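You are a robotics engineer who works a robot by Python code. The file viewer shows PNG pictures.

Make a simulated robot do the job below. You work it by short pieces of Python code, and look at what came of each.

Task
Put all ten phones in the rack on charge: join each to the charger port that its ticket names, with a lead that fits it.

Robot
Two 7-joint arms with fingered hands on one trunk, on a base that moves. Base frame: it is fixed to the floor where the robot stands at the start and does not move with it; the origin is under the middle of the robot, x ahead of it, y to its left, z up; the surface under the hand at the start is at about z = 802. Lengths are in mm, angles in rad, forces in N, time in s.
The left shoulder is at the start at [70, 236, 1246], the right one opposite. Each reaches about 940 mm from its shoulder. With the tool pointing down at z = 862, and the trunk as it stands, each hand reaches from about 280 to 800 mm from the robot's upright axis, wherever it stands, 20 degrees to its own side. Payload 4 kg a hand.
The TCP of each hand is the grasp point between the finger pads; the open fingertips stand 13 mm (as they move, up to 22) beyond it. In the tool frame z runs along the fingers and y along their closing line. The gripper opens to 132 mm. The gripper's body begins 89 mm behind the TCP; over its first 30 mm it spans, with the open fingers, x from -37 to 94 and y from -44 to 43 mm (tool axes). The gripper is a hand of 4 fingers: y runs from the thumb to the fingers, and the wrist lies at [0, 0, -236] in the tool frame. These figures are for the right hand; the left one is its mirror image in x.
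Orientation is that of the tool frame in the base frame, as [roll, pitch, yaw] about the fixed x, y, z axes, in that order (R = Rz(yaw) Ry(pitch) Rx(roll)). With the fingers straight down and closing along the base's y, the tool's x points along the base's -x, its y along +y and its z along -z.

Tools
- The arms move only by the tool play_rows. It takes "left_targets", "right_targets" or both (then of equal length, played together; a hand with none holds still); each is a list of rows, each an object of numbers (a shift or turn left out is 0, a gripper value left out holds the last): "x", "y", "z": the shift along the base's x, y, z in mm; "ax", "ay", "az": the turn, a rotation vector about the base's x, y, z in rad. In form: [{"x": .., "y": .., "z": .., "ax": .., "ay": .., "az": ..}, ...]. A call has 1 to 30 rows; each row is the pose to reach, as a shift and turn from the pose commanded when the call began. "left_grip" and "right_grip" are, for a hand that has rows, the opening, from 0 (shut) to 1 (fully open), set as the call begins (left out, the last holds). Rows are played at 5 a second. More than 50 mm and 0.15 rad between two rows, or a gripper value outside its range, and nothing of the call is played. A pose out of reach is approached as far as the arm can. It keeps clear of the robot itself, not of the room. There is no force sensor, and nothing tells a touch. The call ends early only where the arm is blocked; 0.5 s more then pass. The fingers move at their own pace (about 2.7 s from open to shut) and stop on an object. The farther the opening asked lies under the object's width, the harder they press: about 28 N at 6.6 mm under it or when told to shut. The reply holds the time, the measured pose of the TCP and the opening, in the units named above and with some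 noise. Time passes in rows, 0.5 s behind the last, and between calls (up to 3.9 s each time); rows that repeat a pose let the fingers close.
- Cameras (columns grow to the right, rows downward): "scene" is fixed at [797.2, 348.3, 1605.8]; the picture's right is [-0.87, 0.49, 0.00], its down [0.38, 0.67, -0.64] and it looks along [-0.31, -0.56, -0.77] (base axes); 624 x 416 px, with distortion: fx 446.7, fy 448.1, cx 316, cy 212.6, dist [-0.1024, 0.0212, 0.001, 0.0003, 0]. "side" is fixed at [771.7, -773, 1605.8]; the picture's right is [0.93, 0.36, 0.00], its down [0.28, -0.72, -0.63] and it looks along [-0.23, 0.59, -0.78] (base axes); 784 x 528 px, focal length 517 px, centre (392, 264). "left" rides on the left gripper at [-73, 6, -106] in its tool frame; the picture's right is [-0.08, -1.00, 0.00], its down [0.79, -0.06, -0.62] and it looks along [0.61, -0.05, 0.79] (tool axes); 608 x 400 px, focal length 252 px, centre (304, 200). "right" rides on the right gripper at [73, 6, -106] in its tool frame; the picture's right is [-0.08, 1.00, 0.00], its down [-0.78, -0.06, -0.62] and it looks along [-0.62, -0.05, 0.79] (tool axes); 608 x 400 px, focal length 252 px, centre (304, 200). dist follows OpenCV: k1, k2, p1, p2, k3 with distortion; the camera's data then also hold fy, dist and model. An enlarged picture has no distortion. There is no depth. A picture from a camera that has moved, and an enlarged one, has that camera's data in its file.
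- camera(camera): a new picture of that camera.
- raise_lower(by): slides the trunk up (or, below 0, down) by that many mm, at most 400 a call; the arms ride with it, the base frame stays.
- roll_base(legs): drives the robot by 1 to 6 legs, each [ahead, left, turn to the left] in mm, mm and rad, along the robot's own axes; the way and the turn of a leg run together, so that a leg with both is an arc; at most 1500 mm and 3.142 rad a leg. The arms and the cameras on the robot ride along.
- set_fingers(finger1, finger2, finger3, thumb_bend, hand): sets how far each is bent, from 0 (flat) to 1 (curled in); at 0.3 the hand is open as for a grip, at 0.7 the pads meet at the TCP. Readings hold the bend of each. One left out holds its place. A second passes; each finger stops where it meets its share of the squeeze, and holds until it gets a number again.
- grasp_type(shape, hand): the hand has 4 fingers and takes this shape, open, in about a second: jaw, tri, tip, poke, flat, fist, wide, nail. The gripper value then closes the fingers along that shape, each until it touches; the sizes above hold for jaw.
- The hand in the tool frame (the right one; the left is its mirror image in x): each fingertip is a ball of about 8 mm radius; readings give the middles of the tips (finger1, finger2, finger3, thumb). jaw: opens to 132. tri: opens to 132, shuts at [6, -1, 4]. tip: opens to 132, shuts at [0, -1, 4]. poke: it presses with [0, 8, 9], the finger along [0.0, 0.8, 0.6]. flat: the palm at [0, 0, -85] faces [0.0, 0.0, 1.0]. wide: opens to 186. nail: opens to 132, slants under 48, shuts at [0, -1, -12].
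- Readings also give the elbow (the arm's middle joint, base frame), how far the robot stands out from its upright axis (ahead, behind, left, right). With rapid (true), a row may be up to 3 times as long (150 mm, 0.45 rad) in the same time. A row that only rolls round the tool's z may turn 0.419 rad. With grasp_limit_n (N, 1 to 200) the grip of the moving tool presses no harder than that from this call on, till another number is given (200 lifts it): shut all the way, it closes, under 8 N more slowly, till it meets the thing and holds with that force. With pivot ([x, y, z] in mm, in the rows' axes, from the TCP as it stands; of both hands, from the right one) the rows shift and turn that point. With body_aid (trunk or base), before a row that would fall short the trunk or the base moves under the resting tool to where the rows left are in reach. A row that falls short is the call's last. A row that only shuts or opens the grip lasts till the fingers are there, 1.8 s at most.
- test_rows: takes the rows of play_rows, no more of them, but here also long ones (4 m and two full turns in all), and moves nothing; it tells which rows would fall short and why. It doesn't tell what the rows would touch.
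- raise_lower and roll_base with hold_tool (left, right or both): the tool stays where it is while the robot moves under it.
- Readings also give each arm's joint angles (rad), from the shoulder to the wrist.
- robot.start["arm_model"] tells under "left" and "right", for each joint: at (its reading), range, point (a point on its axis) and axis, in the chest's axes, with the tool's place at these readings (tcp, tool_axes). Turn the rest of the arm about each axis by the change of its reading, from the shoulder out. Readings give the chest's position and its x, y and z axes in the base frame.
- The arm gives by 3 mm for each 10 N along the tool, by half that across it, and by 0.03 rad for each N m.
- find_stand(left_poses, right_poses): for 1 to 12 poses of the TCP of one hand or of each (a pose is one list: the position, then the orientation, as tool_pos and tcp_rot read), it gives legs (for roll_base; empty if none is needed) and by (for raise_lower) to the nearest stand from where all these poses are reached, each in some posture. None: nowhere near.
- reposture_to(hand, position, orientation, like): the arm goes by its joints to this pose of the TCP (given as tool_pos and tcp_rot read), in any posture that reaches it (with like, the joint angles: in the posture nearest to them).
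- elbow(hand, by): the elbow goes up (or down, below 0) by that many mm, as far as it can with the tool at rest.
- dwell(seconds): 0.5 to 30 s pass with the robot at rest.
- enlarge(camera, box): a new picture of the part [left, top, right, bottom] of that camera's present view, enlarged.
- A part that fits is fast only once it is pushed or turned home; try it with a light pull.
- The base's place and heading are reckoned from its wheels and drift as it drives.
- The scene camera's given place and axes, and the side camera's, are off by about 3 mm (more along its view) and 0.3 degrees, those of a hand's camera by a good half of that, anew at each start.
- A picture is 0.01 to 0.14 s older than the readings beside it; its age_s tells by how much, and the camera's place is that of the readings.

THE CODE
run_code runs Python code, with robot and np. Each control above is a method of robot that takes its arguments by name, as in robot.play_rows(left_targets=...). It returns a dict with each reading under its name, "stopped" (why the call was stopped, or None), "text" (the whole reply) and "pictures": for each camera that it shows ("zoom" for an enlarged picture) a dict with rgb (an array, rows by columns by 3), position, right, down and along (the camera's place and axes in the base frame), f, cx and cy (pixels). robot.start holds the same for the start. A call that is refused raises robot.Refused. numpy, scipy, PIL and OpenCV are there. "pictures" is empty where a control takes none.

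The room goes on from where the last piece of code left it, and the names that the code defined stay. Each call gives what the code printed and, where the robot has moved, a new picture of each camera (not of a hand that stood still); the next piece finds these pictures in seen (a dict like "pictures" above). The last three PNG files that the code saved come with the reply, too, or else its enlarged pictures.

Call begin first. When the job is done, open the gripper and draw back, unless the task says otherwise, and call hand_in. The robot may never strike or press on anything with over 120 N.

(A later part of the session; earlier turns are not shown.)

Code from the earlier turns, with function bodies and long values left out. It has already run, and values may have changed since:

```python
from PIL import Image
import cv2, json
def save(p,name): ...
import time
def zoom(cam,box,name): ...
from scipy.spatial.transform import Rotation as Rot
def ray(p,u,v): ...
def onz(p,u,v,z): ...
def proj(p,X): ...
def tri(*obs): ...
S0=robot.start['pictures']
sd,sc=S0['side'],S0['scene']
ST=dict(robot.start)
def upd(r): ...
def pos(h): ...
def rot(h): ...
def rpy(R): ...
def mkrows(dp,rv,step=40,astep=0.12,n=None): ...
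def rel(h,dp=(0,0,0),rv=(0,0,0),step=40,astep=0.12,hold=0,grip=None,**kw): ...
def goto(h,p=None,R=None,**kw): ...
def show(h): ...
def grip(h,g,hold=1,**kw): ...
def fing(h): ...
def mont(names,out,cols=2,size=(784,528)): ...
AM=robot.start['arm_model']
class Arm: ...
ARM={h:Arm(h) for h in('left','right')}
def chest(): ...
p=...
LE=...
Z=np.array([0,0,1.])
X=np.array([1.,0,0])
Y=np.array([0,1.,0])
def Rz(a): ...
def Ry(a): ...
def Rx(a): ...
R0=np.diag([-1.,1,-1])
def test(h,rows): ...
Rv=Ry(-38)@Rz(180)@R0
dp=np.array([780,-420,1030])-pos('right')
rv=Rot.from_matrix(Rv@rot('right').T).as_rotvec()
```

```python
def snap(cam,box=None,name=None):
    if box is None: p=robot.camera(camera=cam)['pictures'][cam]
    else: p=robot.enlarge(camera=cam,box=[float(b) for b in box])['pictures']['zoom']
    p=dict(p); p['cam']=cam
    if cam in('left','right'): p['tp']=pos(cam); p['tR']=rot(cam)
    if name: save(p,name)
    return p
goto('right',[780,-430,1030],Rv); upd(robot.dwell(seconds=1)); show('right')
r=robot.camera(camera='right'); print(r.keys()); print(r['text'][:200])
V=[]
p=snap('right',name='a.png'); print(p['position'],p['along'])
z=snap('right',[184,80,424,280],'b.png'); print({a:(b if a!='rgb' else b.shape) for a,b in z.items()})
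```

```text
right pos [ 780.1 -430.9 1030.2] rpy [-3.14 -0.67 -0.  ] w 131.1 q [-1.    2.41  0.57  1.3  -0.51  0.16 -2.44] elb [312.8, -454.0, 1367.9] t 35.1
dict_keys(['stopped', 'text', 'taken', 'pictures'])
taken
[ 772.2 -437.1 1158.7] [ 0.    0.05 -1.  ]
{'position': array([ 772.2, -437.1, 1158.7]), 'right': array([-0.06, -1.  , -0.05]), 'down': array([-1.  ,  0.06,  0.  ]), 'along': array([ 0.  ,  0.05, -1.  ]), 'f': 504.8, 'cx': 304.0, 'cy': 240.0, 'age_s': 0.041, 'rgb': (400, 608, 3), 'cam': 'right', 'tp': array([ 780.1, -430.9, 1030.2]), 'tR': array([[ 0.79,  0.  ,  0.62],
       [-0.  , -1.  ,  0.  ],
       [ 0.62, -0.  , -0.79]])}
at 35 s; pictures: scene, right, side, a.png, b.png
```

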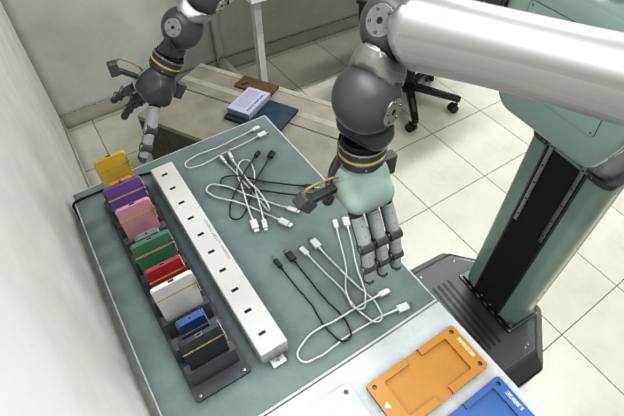

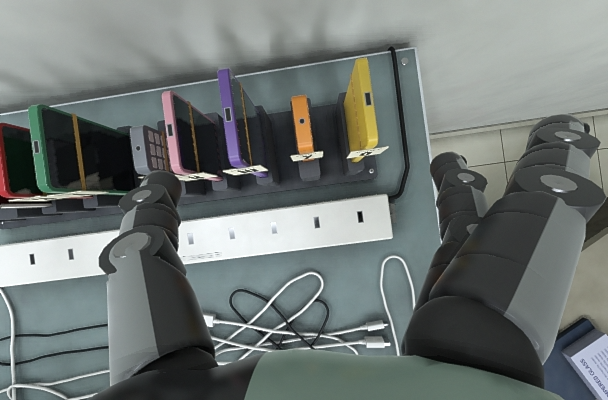

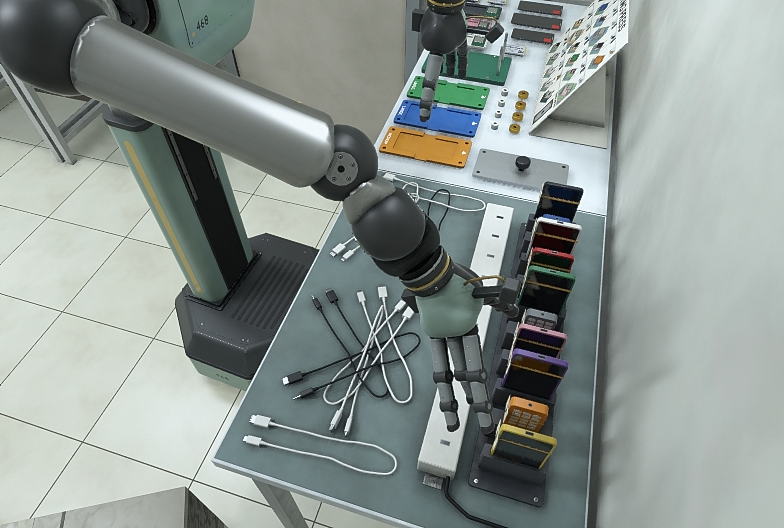

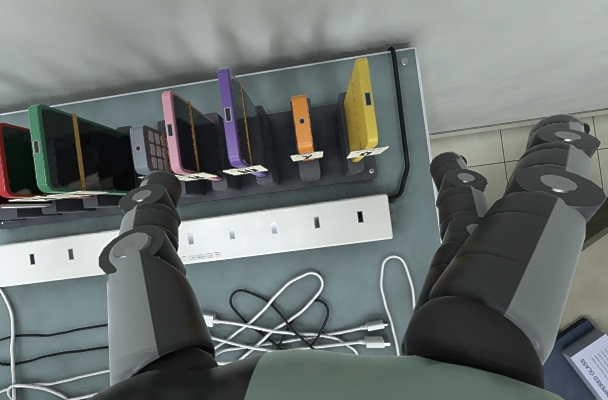

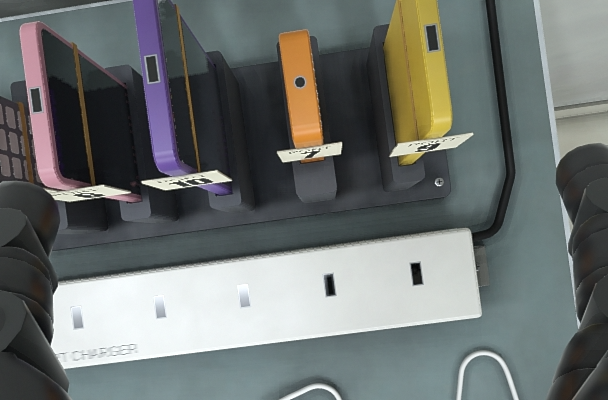

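```python
def zat(cam,uv,k=6,name=None):
    W,H={'side':(784,528),'scene':(624,416)}.get(cam,(608,400))
    w,hh=W/k/2,H/k/2
    u=min(max(uv[0],w),W-w); v=min(max(uv[1],hh),H-hh)
    return snap(cam,[u-w,v-hh,u+w,v+hh],name)
a=zat('right',(368,100),8);b=zat('right',(302,121),8);c=zat('right',(340,220),8);d=zat('right',(228,114),8)
mont([a,b,c,d],'a.png',size=(608,400))
print(a['f'],a['cx'],a['cy'])
```

```text
2019.2 -208.0 1000.0
at 35 s; pictures: a.png
```

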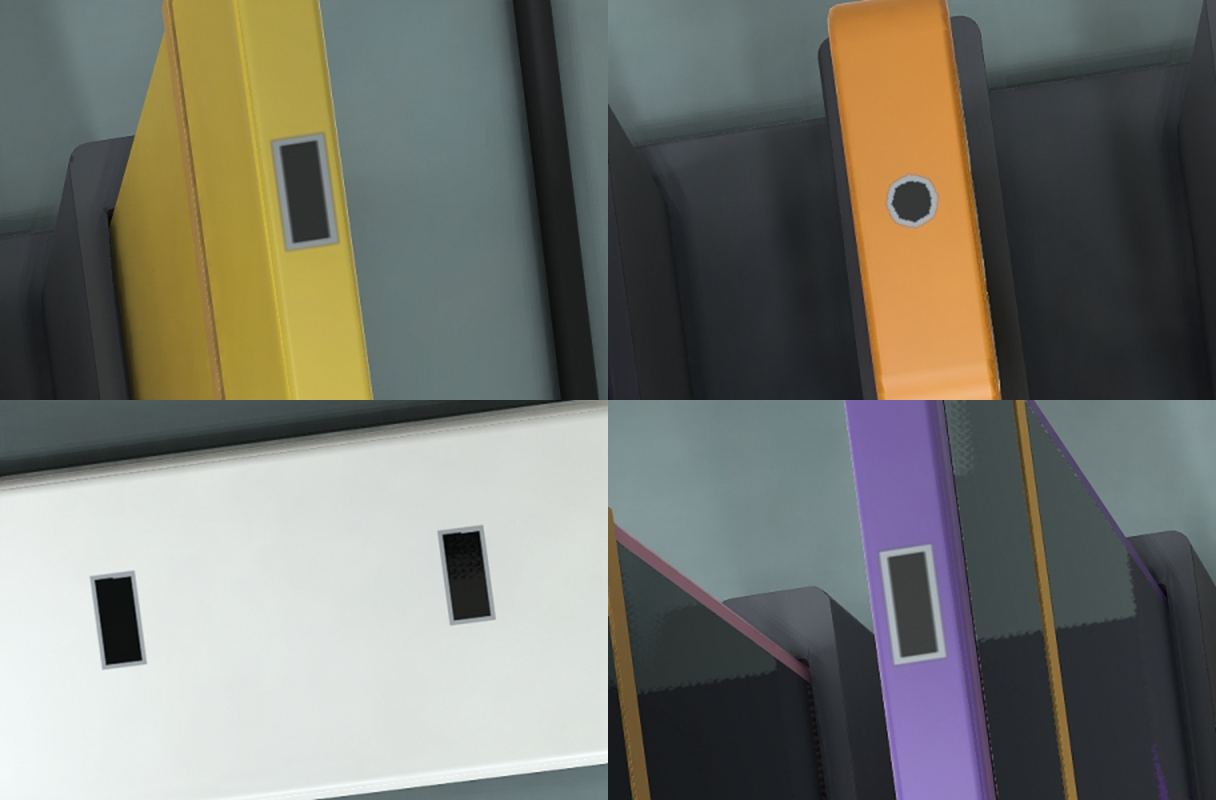

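```python
goto('left',[480,300,1150]); show('left')
# rough map
un=np.array([-0.0685,0.9977,0]); nn=np.array([0.9977,0.0685,0])
PH=['black','blue','white','red','green','grey','pink','purple','orange','yellow']
TICK=dict(zip(PH,[2,1,5,3,4,8,6,10,7,9]))
pv=p
print('p10',tri((pv,360.5,217),(sd,445,442)),'p9',tri((pv,317,222.5),(sd,453,410)))
print('yellow',tri((pv,368,99),(sd,526,434)),'orange',tri((pv,302,121),(sd,526,406)),'purple',tri((pv,228,114),(sd,537,357)),'pink',tri((pv,170,130),(sd,539,330)),'grey',tri((pv,136,150),(sd,538,314)),'green',tri((pv,36,148),(sd,550,271)))
for i in range(4):
    r=robot.dwell(seconds=0.5); print(r['right_tool_pos'],r['right_tcp_rot'],r['right_joint angles'])
```

```text
left pos [ 477.6  301.3 1151.5] rpy [-3.14 -0.   -3.14] w 131.8 q [ 2.62  0.75 -2.34  1.89 -1.41  0.67 -2.24] elb [222.3, 456.1, 1468.5] t 37.8
p10 (array([ 746.41, -488.6 ,  849.24]), [1.31, 1.31]) p9 (array([ 742.64, -435.47,  845.63]), [1.12, 1.12])
yellow (array([ 844.36, -482.3 ,  961.11]), [2.97, 2.97]) orange (array([ 839.99, -429.77,  931.69]), [3.74, 3.74]) purple (array([ 833.15, -381.32,  984.56]), [3.35, 3.35]) pink (array([ 825.77, -340.31,  987.26]), [2.26, 2.26]) grey (array([ 820.18, -297.99,  964.5 ]), [1.67, 1.67]) green (array([ 822.02, -229.28,  981.37]), [2.15, 2.15])
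[780.6, -430.0, 1030.0] [-3.139, -0.665, -0.001] [-1.005, 2.41, 0.571, 1.297, -0.508, 0.164, -2.436]
[780.6, -430.1, 1030.0] [-3.139, -0.665, -0.001] [-1.005, 2.41, 0.571, 1.297, -0.508, 0.164, -2.436]
[780.6, -430.1, 1030.0] [-3.139, -0.665, -0.001] [-1.005, 2.41, 0.571, 1.297, -0.508, 0.164, -2.436]
[780.6, -430.1, 1030.0] [-3.139, -0.665, -0.001] [-1.005, 2.41, 0.571, 1.297, -0.508, 0.164, -2.436]
at 40 s; pictures: scene, left, side
```

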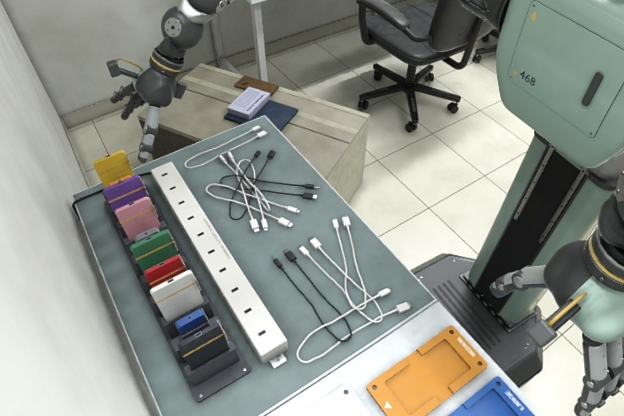

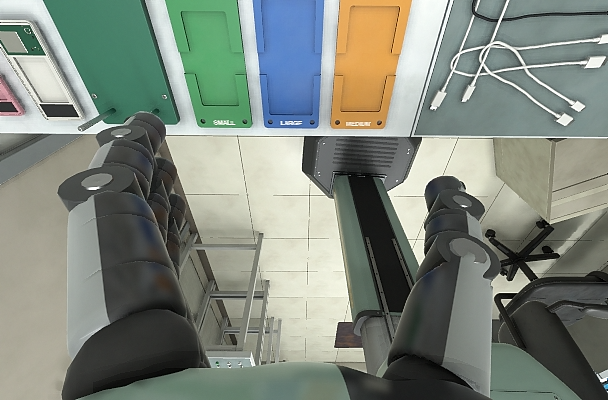

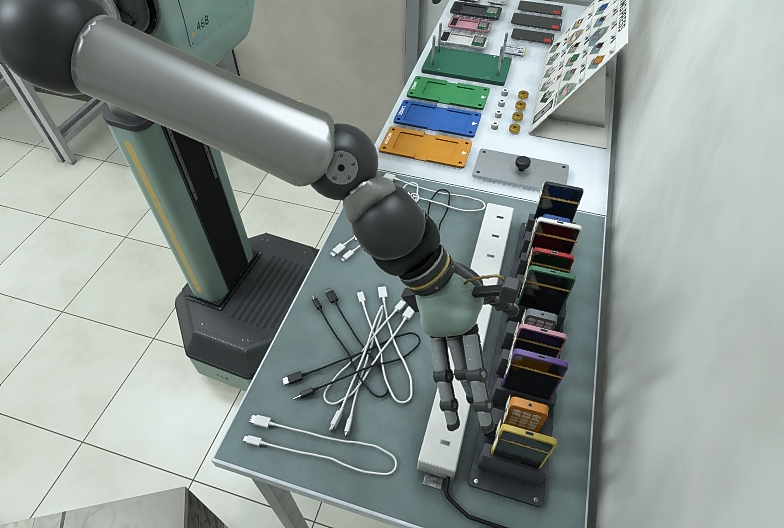

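```python
V=[]
def zpt(cam,P,k,base=None):
    if base is None: base=campose(cam)
    return zat(cam,proj(base,P),k)
HE={'right':(np.array([73,6,-106.]),),}
def campose(cam):
    if cam in('side','scene'): return S0[cam]
    s=S0[cam]; R_=Rot.from_euler('xyz',robot.start[cam+'_tcp_rot']).as_matrix(); p_=np.array(robot.start[cam+'_tool_pos'])
    M=rot(cam)@R_.T
    return dict(position=pos(cam)+M@(s['position']-p_),right=M@s['right'],down=M@s['down'],along=M@s['along'],f=s['f'],cx=s['cx'],cy=s['cy'])
def survey(h,pts,k=2.5):
    for P in pts:
        z=zpt(h,P,k); z['t']=ST['t']; V.append(z)
for y in (-440,-330,-220,-110,-10):
    x=780-0.0685*(y+430)
    goto('right',[x,y,1035],Rv); upd(robot.dwell(seconds=0.7))
    survey('right',[[x+55,y,960],[x-40,y,845]])
show('right')
mont(V,'a.png',cols=3,size=(608,400))
```

```text
right pos [ 763.6 -227.7 1036.4] rpy [-3.13 -0.67 -0.01] w 131.1 q [-1.14  2.56  1.    1.5  -0.85 -0.16 -2.22] elb [353.9, -403.8, 1356.5] t 47.5
at 48 s; pictures: scene, right, side, a.png
```

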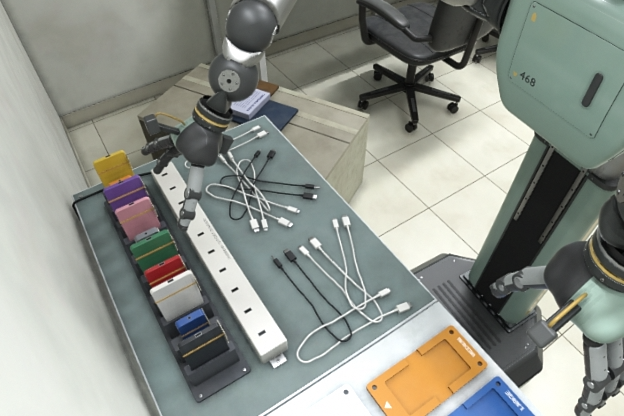

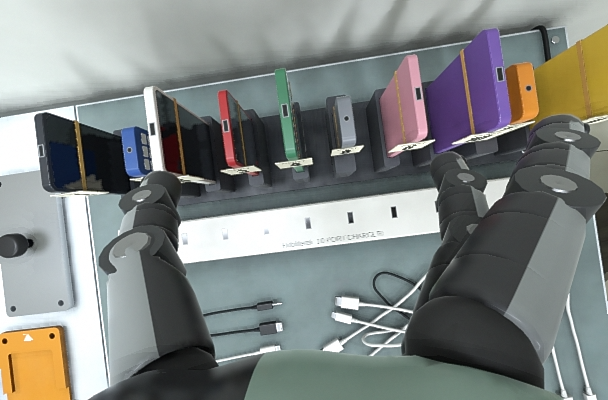

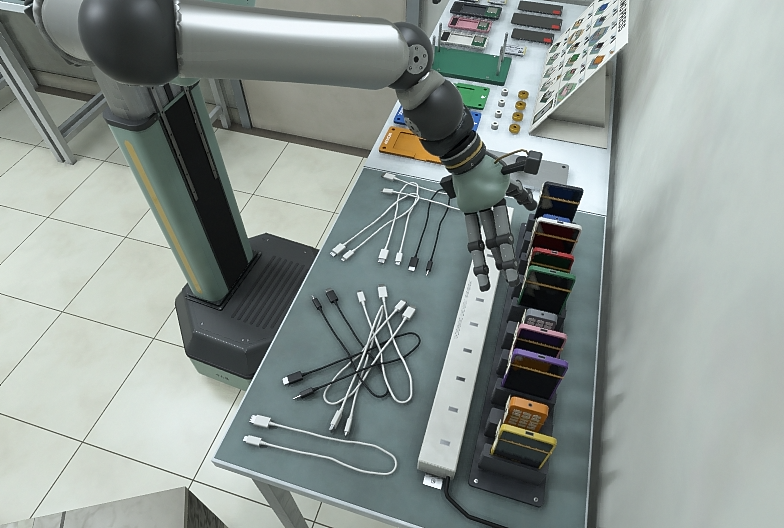

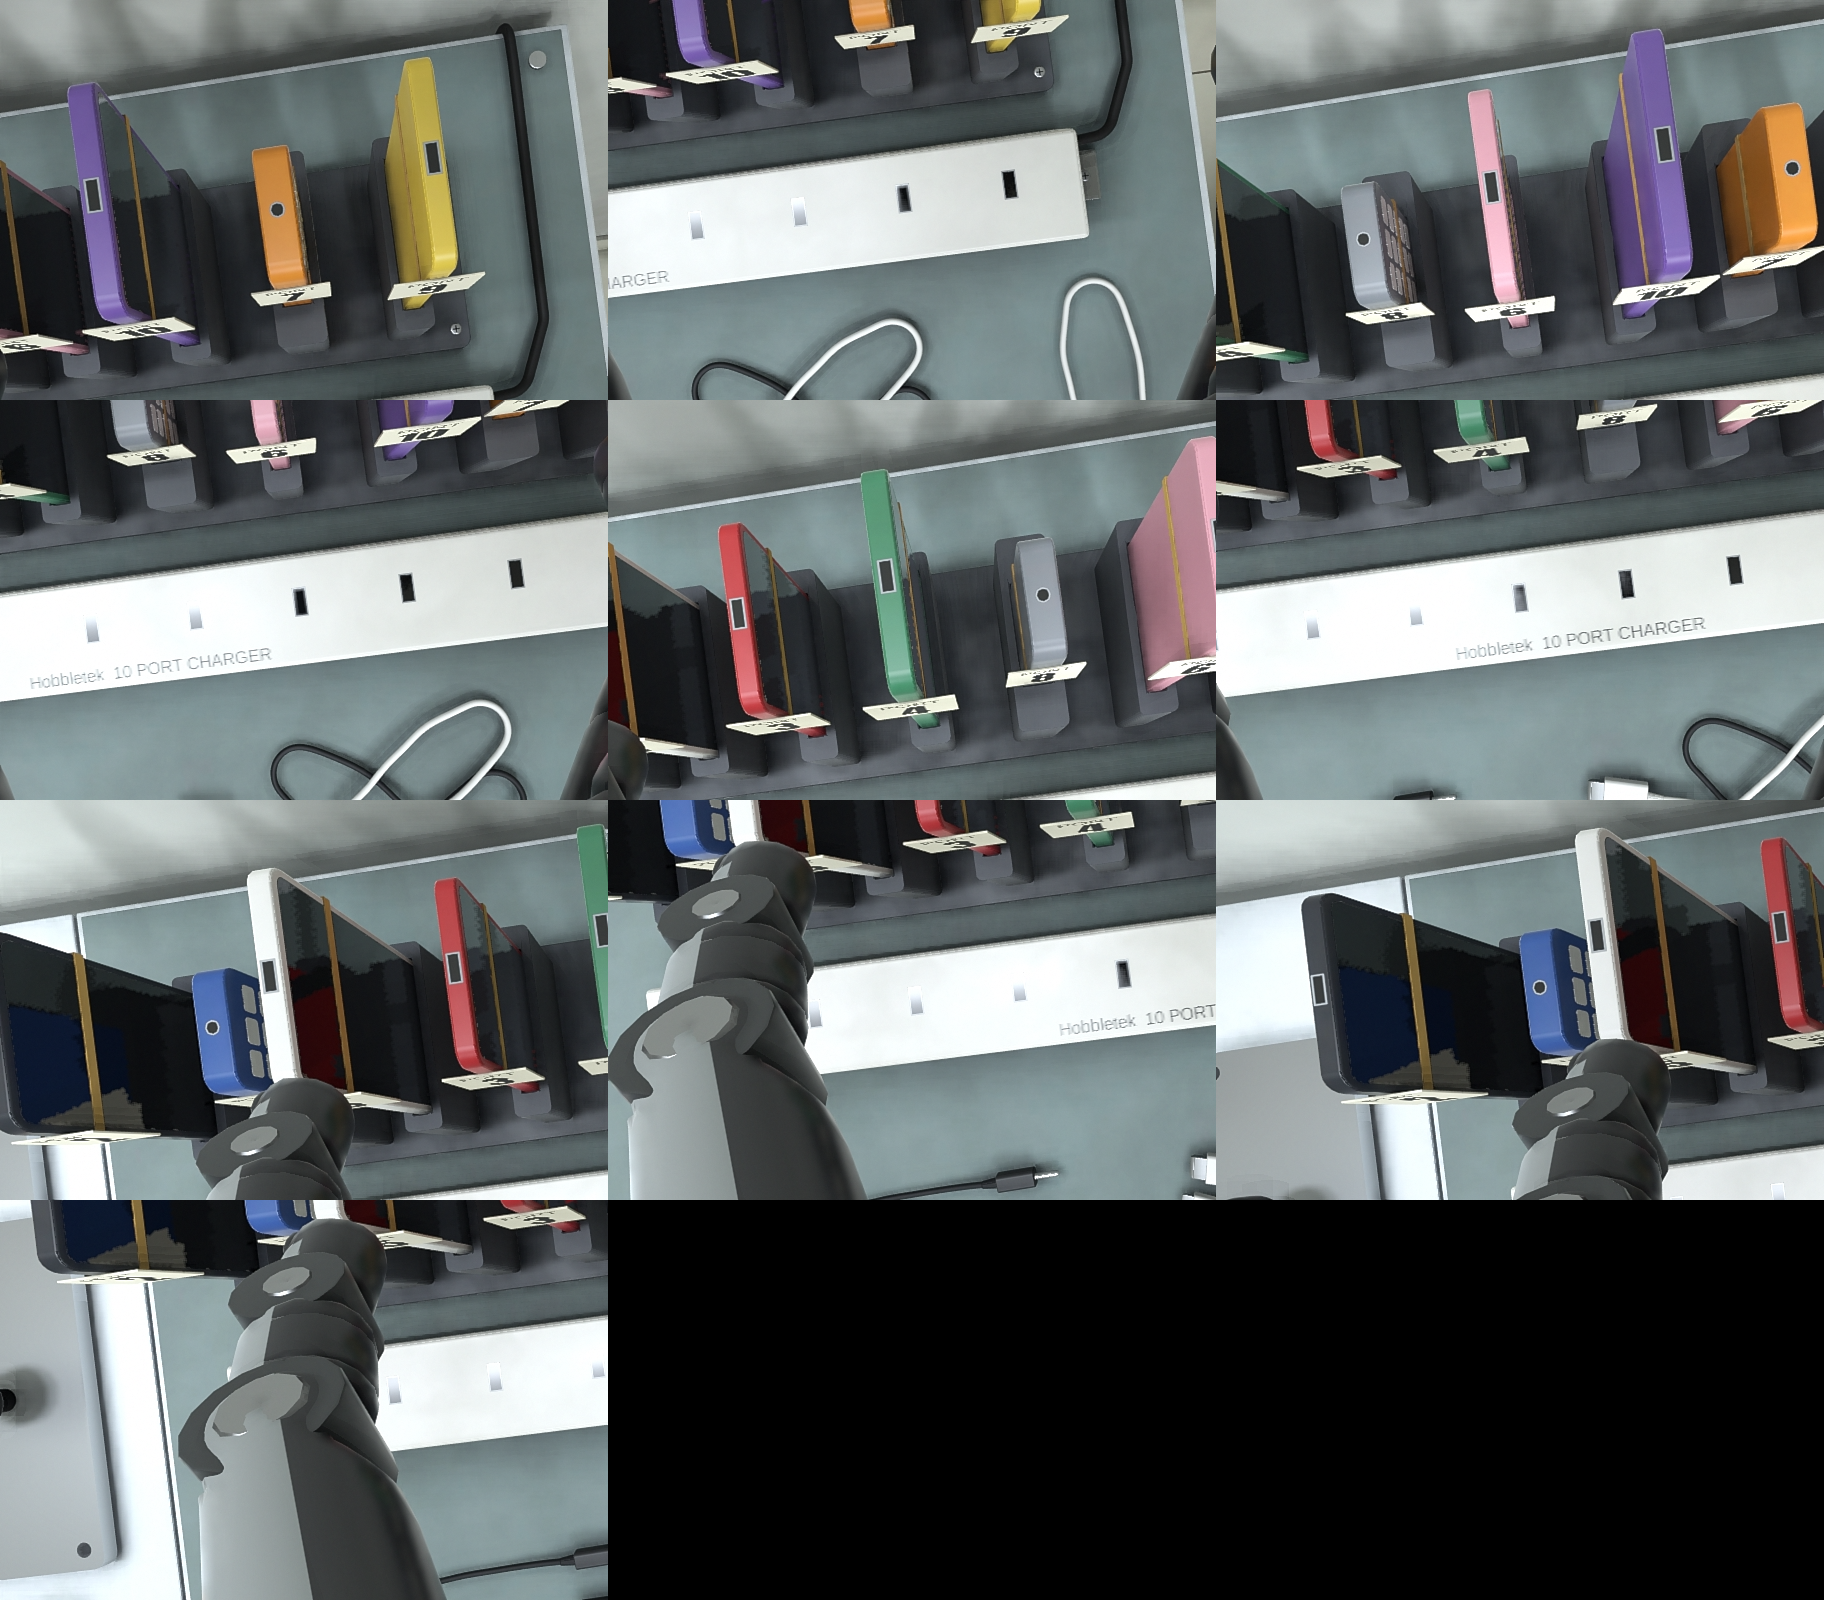

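```python
print(ST['text'][:300])
def upd(r):
    for k,v in r.items():
        if k not in('pictures',): ST[k]=v
    if r.get('stopped'): print('STOPPED:',r['stopped'])
    tx=r.get('text','')
    if not tx.startswith('t:'): print('NOTE:',tx.split('\nt:')[0][:400])
    return r
goto('right',[560,-380,1150]); show('right'); print(ST['text'][-300:])
rng=np.random.default_rng(0)
def sols(h,p,R,n=30,dz=0,base=(0,0)):
    c,C=chest(); c=c+np.array([base[0],base[1],dz]); A=ARM[h]; out=[]
    for i in range(n):
        q0=rng.uniform(A.lim[:,0],A.lim[:,1])
        q,e,m=A.ik(C.T@(np.array(p)-c),C.T@R,q0)
        if e<1 and not any(np.abs(q-o[0]).max()<0.3 for o in out):
            el=C@A.fk(q,True)[2][3]+c; out.append((q,m,el))
    out.sort(key=lambda o:-o[1]); return out
t0=time.time()
for o in sols('right',[560,-380,1150],Rv): print(o[0],round(o[1],2),o[2].round())
print(time.time()-t0)
for o in sols('right',[760,-20,1035],Rv): print(o[0],round(o[1],2),o[2].round())
```

```text
t: 47.5
left_tool_pos: [478.5, 301.9, 1153.6]
left_tcp_rot: [-3.141, -0.002, -3.141]
left_width: 131.8
left_shape: jaw
left_bend: [0.3, 0.3, 0.3, 0.3]
left_fingertips: [[-22.2, 73.9, 4.8], [-1.0, 73.7, 4.7], [22.9, 73.6, 5.7], [0.3, -75.5, 4.4]]
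left_joint angles: [2.616, 0.752, -2.335, 1.89, -1.414
right pos [ 560.9 -381.4 1147.3] rpy [-3.13 -0.67 -0.01] w 131.1 q [-0.54  1.86  0.92  2.13 -1.25 -0.08 -2.33] elb [150.9, -560.1, 1338.2] t 49.5
allow a turn about the tool's z of: [5.236, -0.698]
trunk travel left (down, up): [-725.0, 215.0]
robot x, y, heading: [-0.5, -2.0, 0.001]
stands out: [585.0, 288.0, 539.0, 640.0]
chest position: [3.9, -0.8, 1245.3]
chest axes: [[1.0, 0.0001, -0.0032], [-0.0001, 1.0, 0.0003], [0.0032, -0.0003, 1.0]]
[-0.13  2.14  0.28  2.14 -0.87  0.04 -2.25] 0.37 [ 125. -521. 1436.]
[ 2.37  1.3  -1.96  2.1  -1.33 -0.09 -2.35] 0.13 [ 163. -561. 1326.]
[ 2.56 -0.34  2.18  2.13  0.99  0.01 -1.7 ] 0.06 [ 270. -143. 1516.]
1.5328781604766846
[ 1.8   0.14 -1.83  1.2  -1.12 -0.28 -2.08] 0.35 [ 411. -252. 1318.]
[ 0.86 -0.11 -0.52  1.36  0.28 -1.59  1.82] 0.29 [ 349. -181. 1044.]
[ 0.88 -0.13 -0.57  1.33  0.61 -1.59  1.54] 0.27 [ 351. -172. 1049.]
at 50 s; pictures: scene, right, side
```

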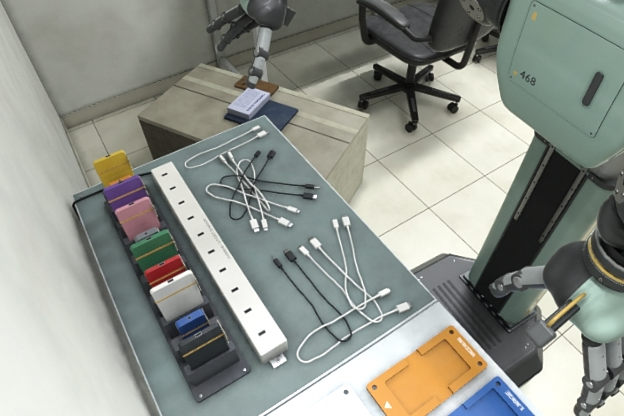

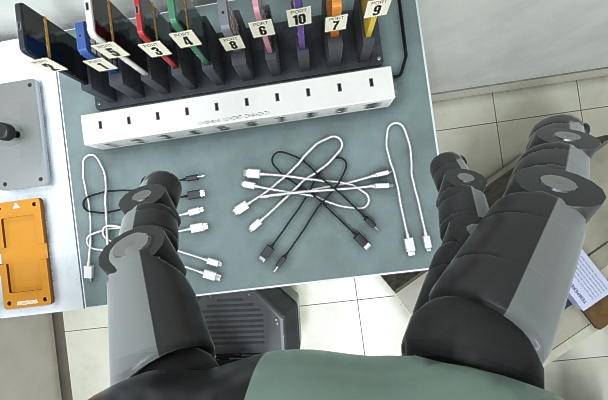

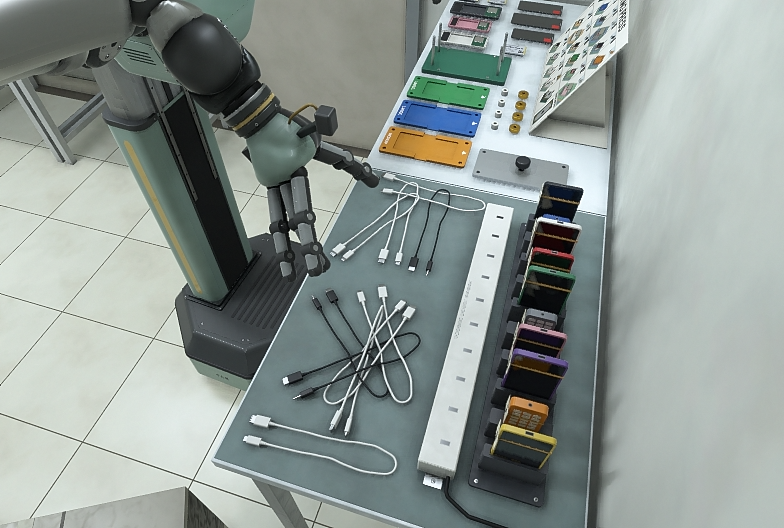

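```python
for cam in('side','scene'):
    for y in(-430,-250,-70):
        x=780-0.0685*(y+430)
        z=zpt(cam,[x+10,y,900],3 if cam=='side' else 2.7); z['t']=ST['t']; V.append(z)
mont(V[-6:],'a.png',cols=3,size=(608,400))
survey('right',[[790,-380,900]],k=2)
def repost(h,p,R,like=None):
    a=dict(hand=h,position=[float(x) for x in p],orientation=rpy(R))
    if like is not None: a['like']=[float(x) for x in like]
    try: return upd(robot.reposture_to(**a))
    except robot.Refused as e: print('REFUSED',e); return None
r=repost('right',[600,-380,1150],Rv,[2.3,1.0,-1.96,2.0,-1.3,-0.09,-2.35]); show('right')
```

```text
right pos [ 599.8 -380.1 1150.2] rpy [-3.14 -0.66 -0.  ] w 131.1 q [ 2.27  1.22 -1.9   1.98 -1.29 -0.1  -2.4 ] elb [189.9, -553.1, 1334.8] t 56.9
at 57 s; pictures: scene, right, side, a.png
```

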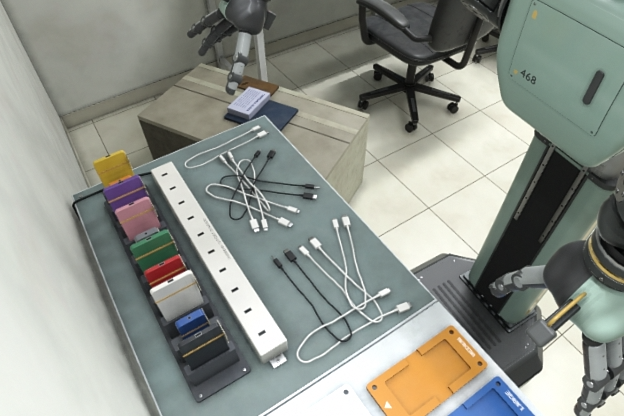

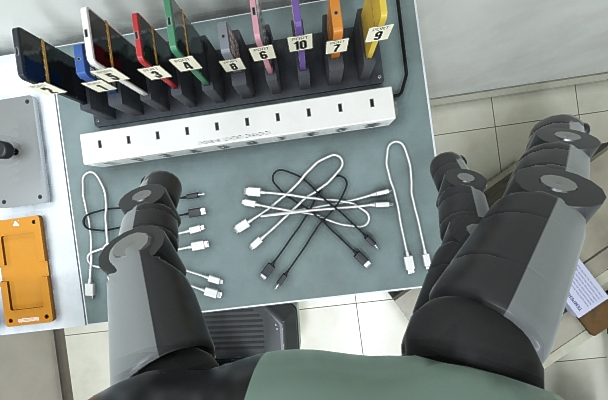

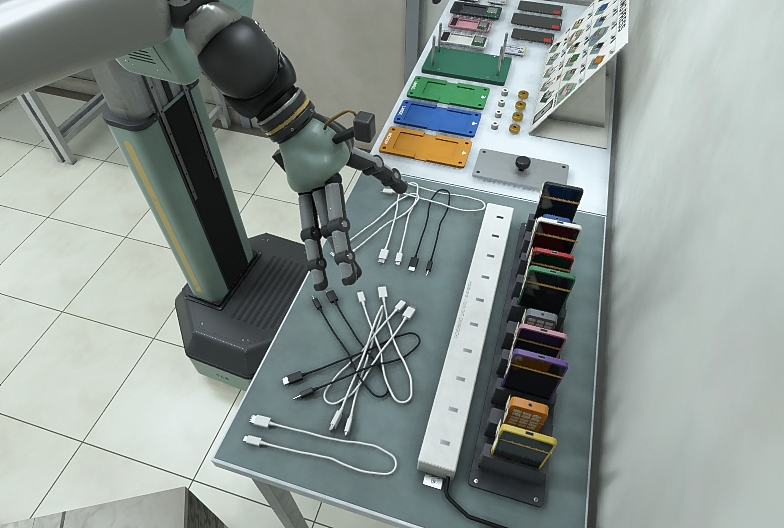

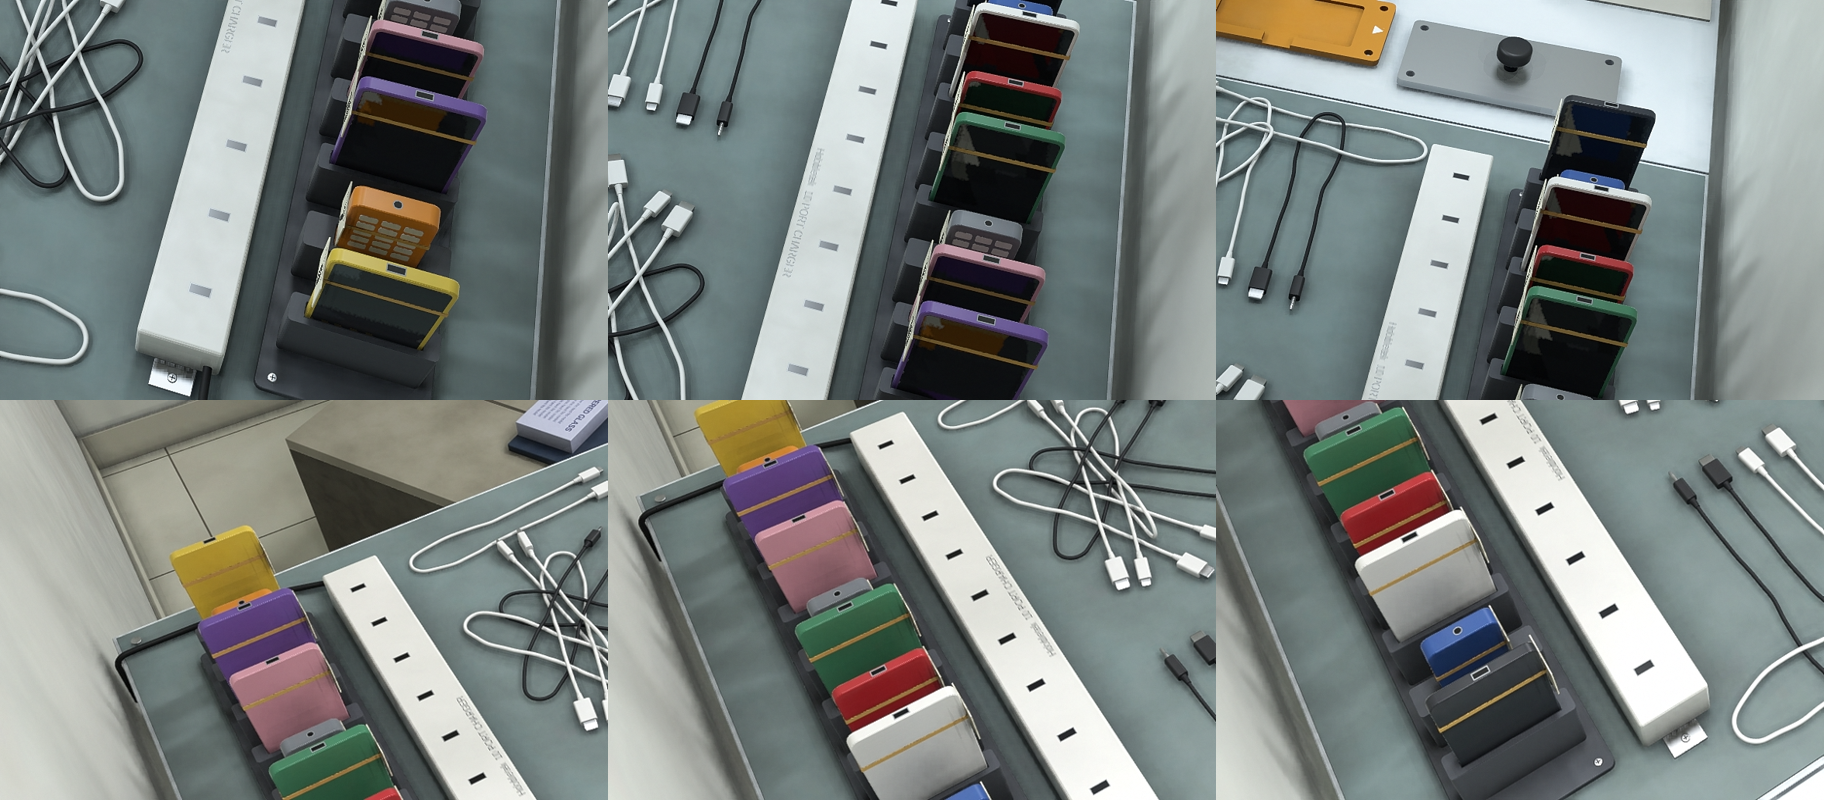

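```python
n0=len(V)
for (x,y,z,yaw,tilt) in [(760,-110,1035,0,38),(750,-10,1035,0,38),(760,-120,1040,45,38),(790,-250,1040,70,30),(760,-330,1040,-30,50),(800,-380,1040,0,10)]:
    R=Rz(yaw)@Ry(-tilt)@Rz(180)@R0
    goto('right',[x,y,z],R); upd(robot.dwell(seconds=0.7)); show('right')
    survey('right',[[780-0.0685*(y+430)+55,y,960],[780-0.0685*(y+430)-40,y,845]])
goto('right',[560,-450,1150],Rv); show('right')
mont(V[n0:],'a.png',cols=4,size=(456,300))
```

```text
right pos [ 761.4 -109.1 1038.1] rpy [ 3.14 -0.66  0.  ] w 131.1 q [ 1.89  0.35 -1.95  1.4  -1.03 -0.24 -2.1 ] elb [388.6, -328.7, 1338.4] t 60.5
right pos [ 749.8  -12.8 1034.6] rpy [ 3.14 -0.66  0.  ] w 131.1 q [ 1.86  0.13 -1.91  1.28 -1.1  -0.25 -1.98] elb [404.9, -248.9, 1332.7] t 62.4
right pos [ 758.3 -117.8 1036.6] rpy [ 3.14 -0.67  0.79] w 131.1 q [ 1.89  0.56 -2.02  1.34 -0.66  0.27 -2.96] elb [370.9, -394.1, 1327.2] t 65.0
right pos [ 781.2 -205.6 1039.3] rpy [ 3.14 -0.58  1.07] w 131.1 q [ 1.99  0.41 -2.54  0.98 -0.25  0.86 -3.03] elb [378.8, -358.8, 1357.1] t 67.3
right pos [ 759.5 -329.9 1040.8] rpy [-3.14 -0.87 -0.53] w 131.1 q [ 1.92  0.59 -2.09  1.51 -1.13 -0.56 -1.75] elb [359.7, -409.5, 1337.7] t 71.3
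right pos [ 791.4 -369.7 1041. ] rpy [ 3.12 -0.27 -0.07] w 131.1 q [ 1.79  0.19 -2.52  0.3  -1.13  0.83 -2.73] elb [410.9, -282.8, 1295.6] t 74.7
right pos [ 559.7 -452.  1150.9] rpy [ 3.14 -0.67  0.  ] w 131.1 q [ 2.46  1.43 -2.01  1.99 -1.35 -0.06 -2.59] elb [127.1, -574.0, 1296.6] t 77.9
at 78 s; pictures: scene, right, side, a.png
```

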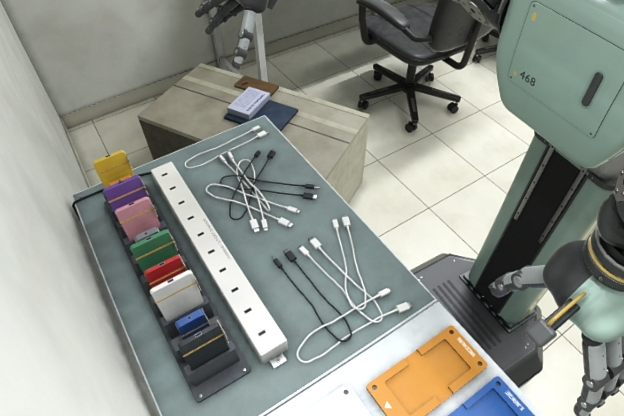

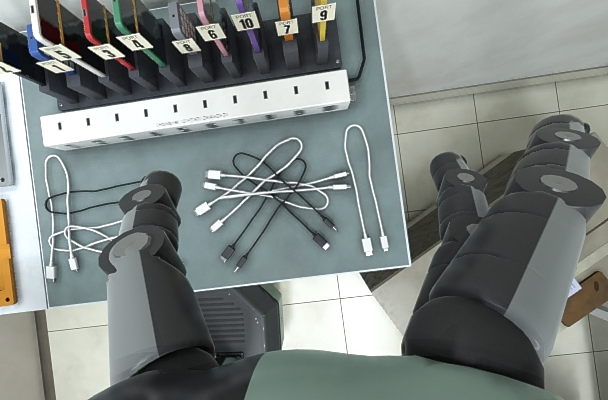

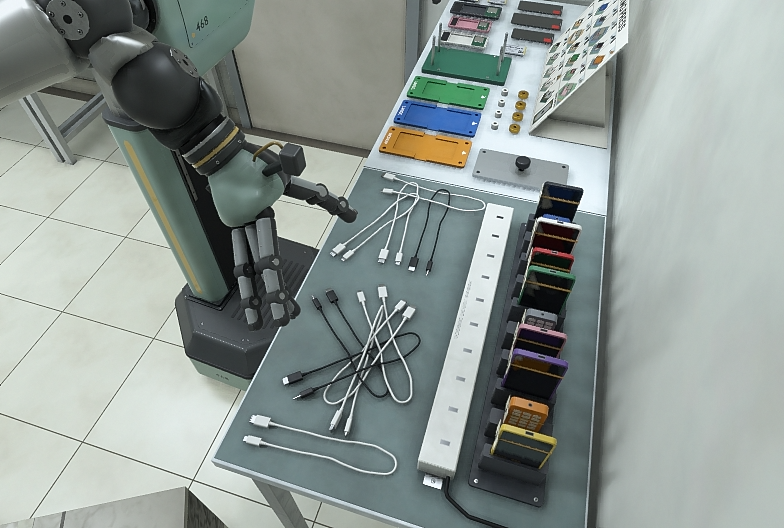

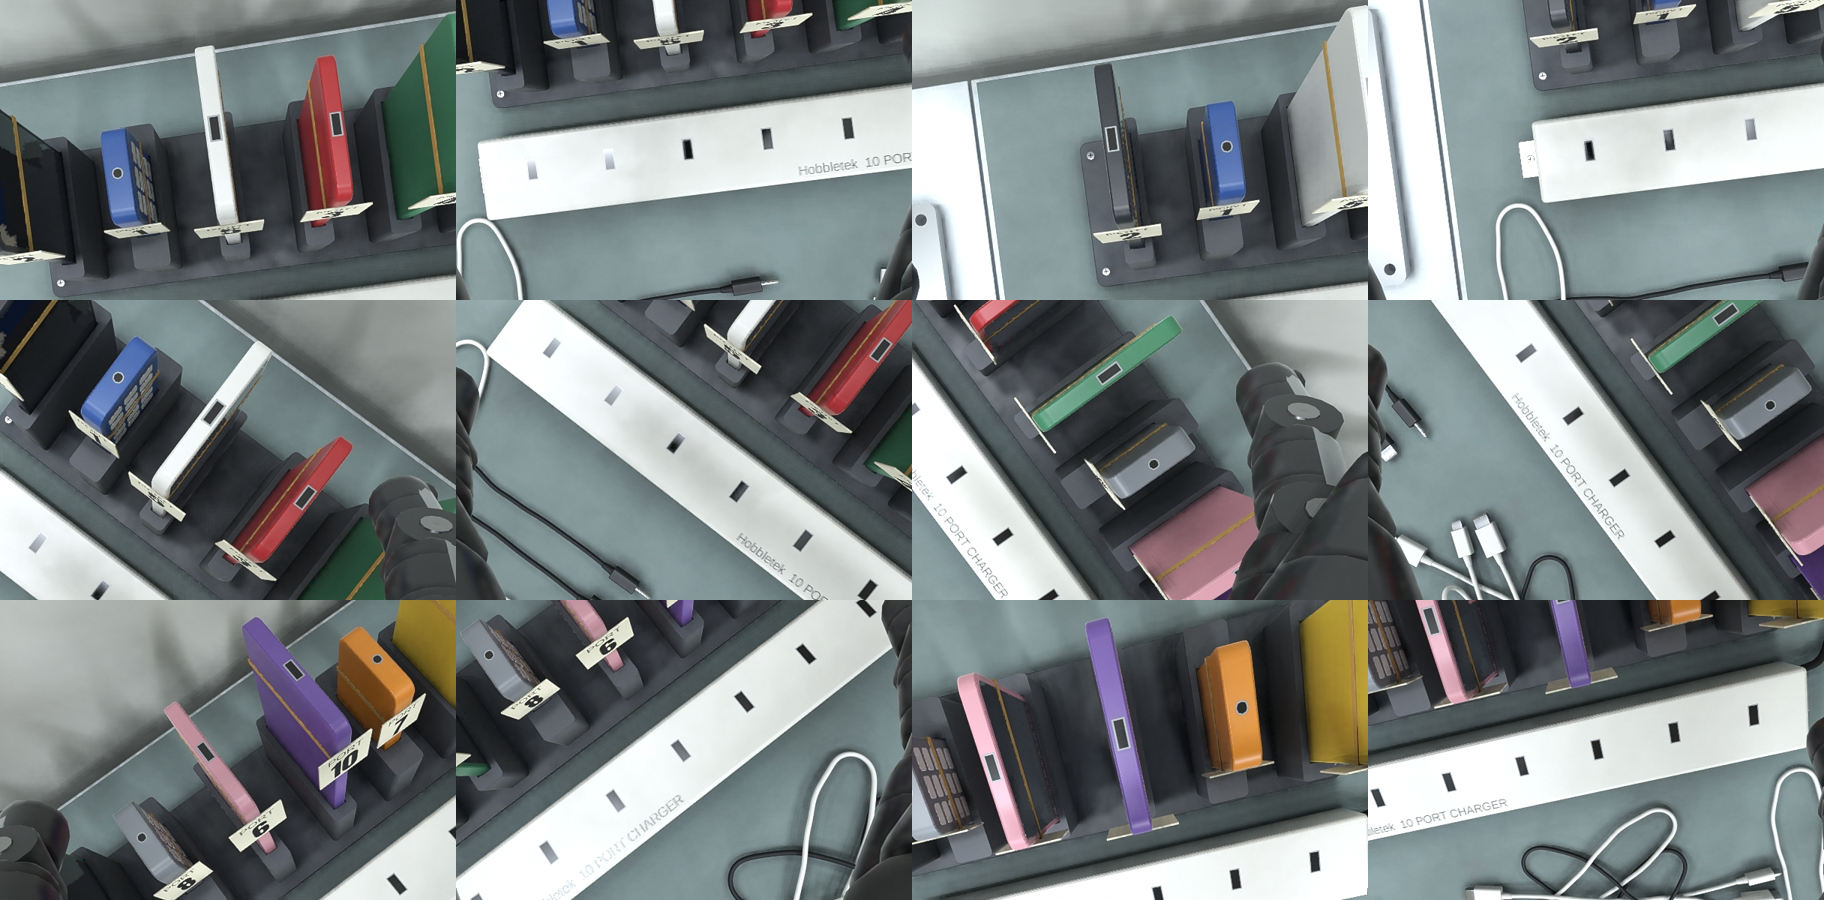

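```python
def goto(h,p=None,R=None,**kw):
    dp=np.zeros(3) if p is None else np.array(p,float)-pos(h)
    rv=np.zeros(3) if R is None else Rot.from_matrix(R@rot(h).T).as_rotvec()
    pt=pos(h)+dp; Rt=Rot.from_rotvec(rv).as_matrix()@rot(h)
    r=rel(h,dp,rv,**kw)
    e=np.linalg.norm(pt-pos(h)); ea=Rot.from_matrix(Rt@rot(h).T).magnitude()
    r['ok']=bool(e<8 and ea<0.05)
    if not r['ok']: print('SHORT',h,pt-pos(h),round(ea,3),np.round(ST[h+'_joint angles'],2))
    return r
n0=len(V)
goto('right',[500,-520,1150],Rv)
goto('left',[600,100,1120],Ry(-38)@R0)
for (x,y,z,yaw,tilt) in [(750,-10,1035,0,38),(760,-120,1035,0,38),(760,-220,1040,-35,38),(760,-320,1040,-35,45),(740,-120,1040,25,50),(780,-50,1040,-30,15)]:
    R=Rz(yaw)@Ry(-tilt)@R0
    goto('left',[x,y,z],R); upd(robot.dwell(seconds=0.7)); show('left')
    survey('left',[[780-0.0685*(y+430)+55,y,960],[780-0.0685*(y+430)-40,y,845]])
goto('left',[540,200,1150],Ry(-38)@R0); show('left')
mont(V[n0:],'a.png',cols=4,size=(456,300))
```

```text
left pos [ 749.3   -9.4 1033.9] rpy [-3.14  0.67 -3.13] w 131.9 q [ 1.99 -0.01 -2.18  1.27 -0.93 -0.08 -1.8 ] elb [394.4, 209.0, 1376.0] t 85.5
left pos [ 761.3 -118.4 1036.2] rpy [3.13 0.67 3.13] w 131.9 q [ 1.84 -0.33 -2.08  0.77 -1.05 -0.01 -1.96] elb [379.8, 97.1, 1321.9] t 88.0
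left pos [ 761.4 -221.1 1040. ] rpy [3.14 0.66 2.54] w 131.9 q [ 1.8  -0.39 -2.17  0.59 -0.7   0.32 -2.42] elb [375.5, 78.5, 1307.5] t 90.5
SHORT left [ -0.1 -98.6  -0.9] 0.125 [ 1.81 -0.38 -2.16  0.61 -0.7   0.31 -2.42]
left pos [ 760.1 -221.8 1040.7] rpy [3.14 0.66 2.54] w 131.9 q [ 1.81 -0.39 -2.16  0.6  -0.7   0.32 -2.42] elb [375.0, 79.4, 1307.4] t 92.3
left pos [ 737.9 -118.1 1040.6] rpy [-3.14  0.87 -2.71] w 131.9 q [ 1.39 -0.4  -1.02  0.6  -1.05 -1.44 -2.38] elb [376.0, 74.4, 1212.1] t 95.9
SHORT left [10.7 22.6 -0.6] 0.37 [ 1.66 -0.35 -1.16  0.16 -1.24 -0.54 -3.02]
left pos [ 770.1  -73.7 1040.8] rpy [3.07 0.46 2.9 ] w 131.9 q [ 1.66 -0.35 -1.16  0.16 -1.24 -0.54 -3.02] elb [384.1, 90.9, 1290.0] t 98.8
left pos [ 536.5  198.5 1150.3] rpy [-3.14  0.67  3.14] w 131.9 q [ 2.42  0.81 -2.    2.32 -1.26 -0.1  -1.68] elb [253.0, 469.5, 1439.9] t 101.7
at 102 s; pictures: scene, right, left, side, a.png
```

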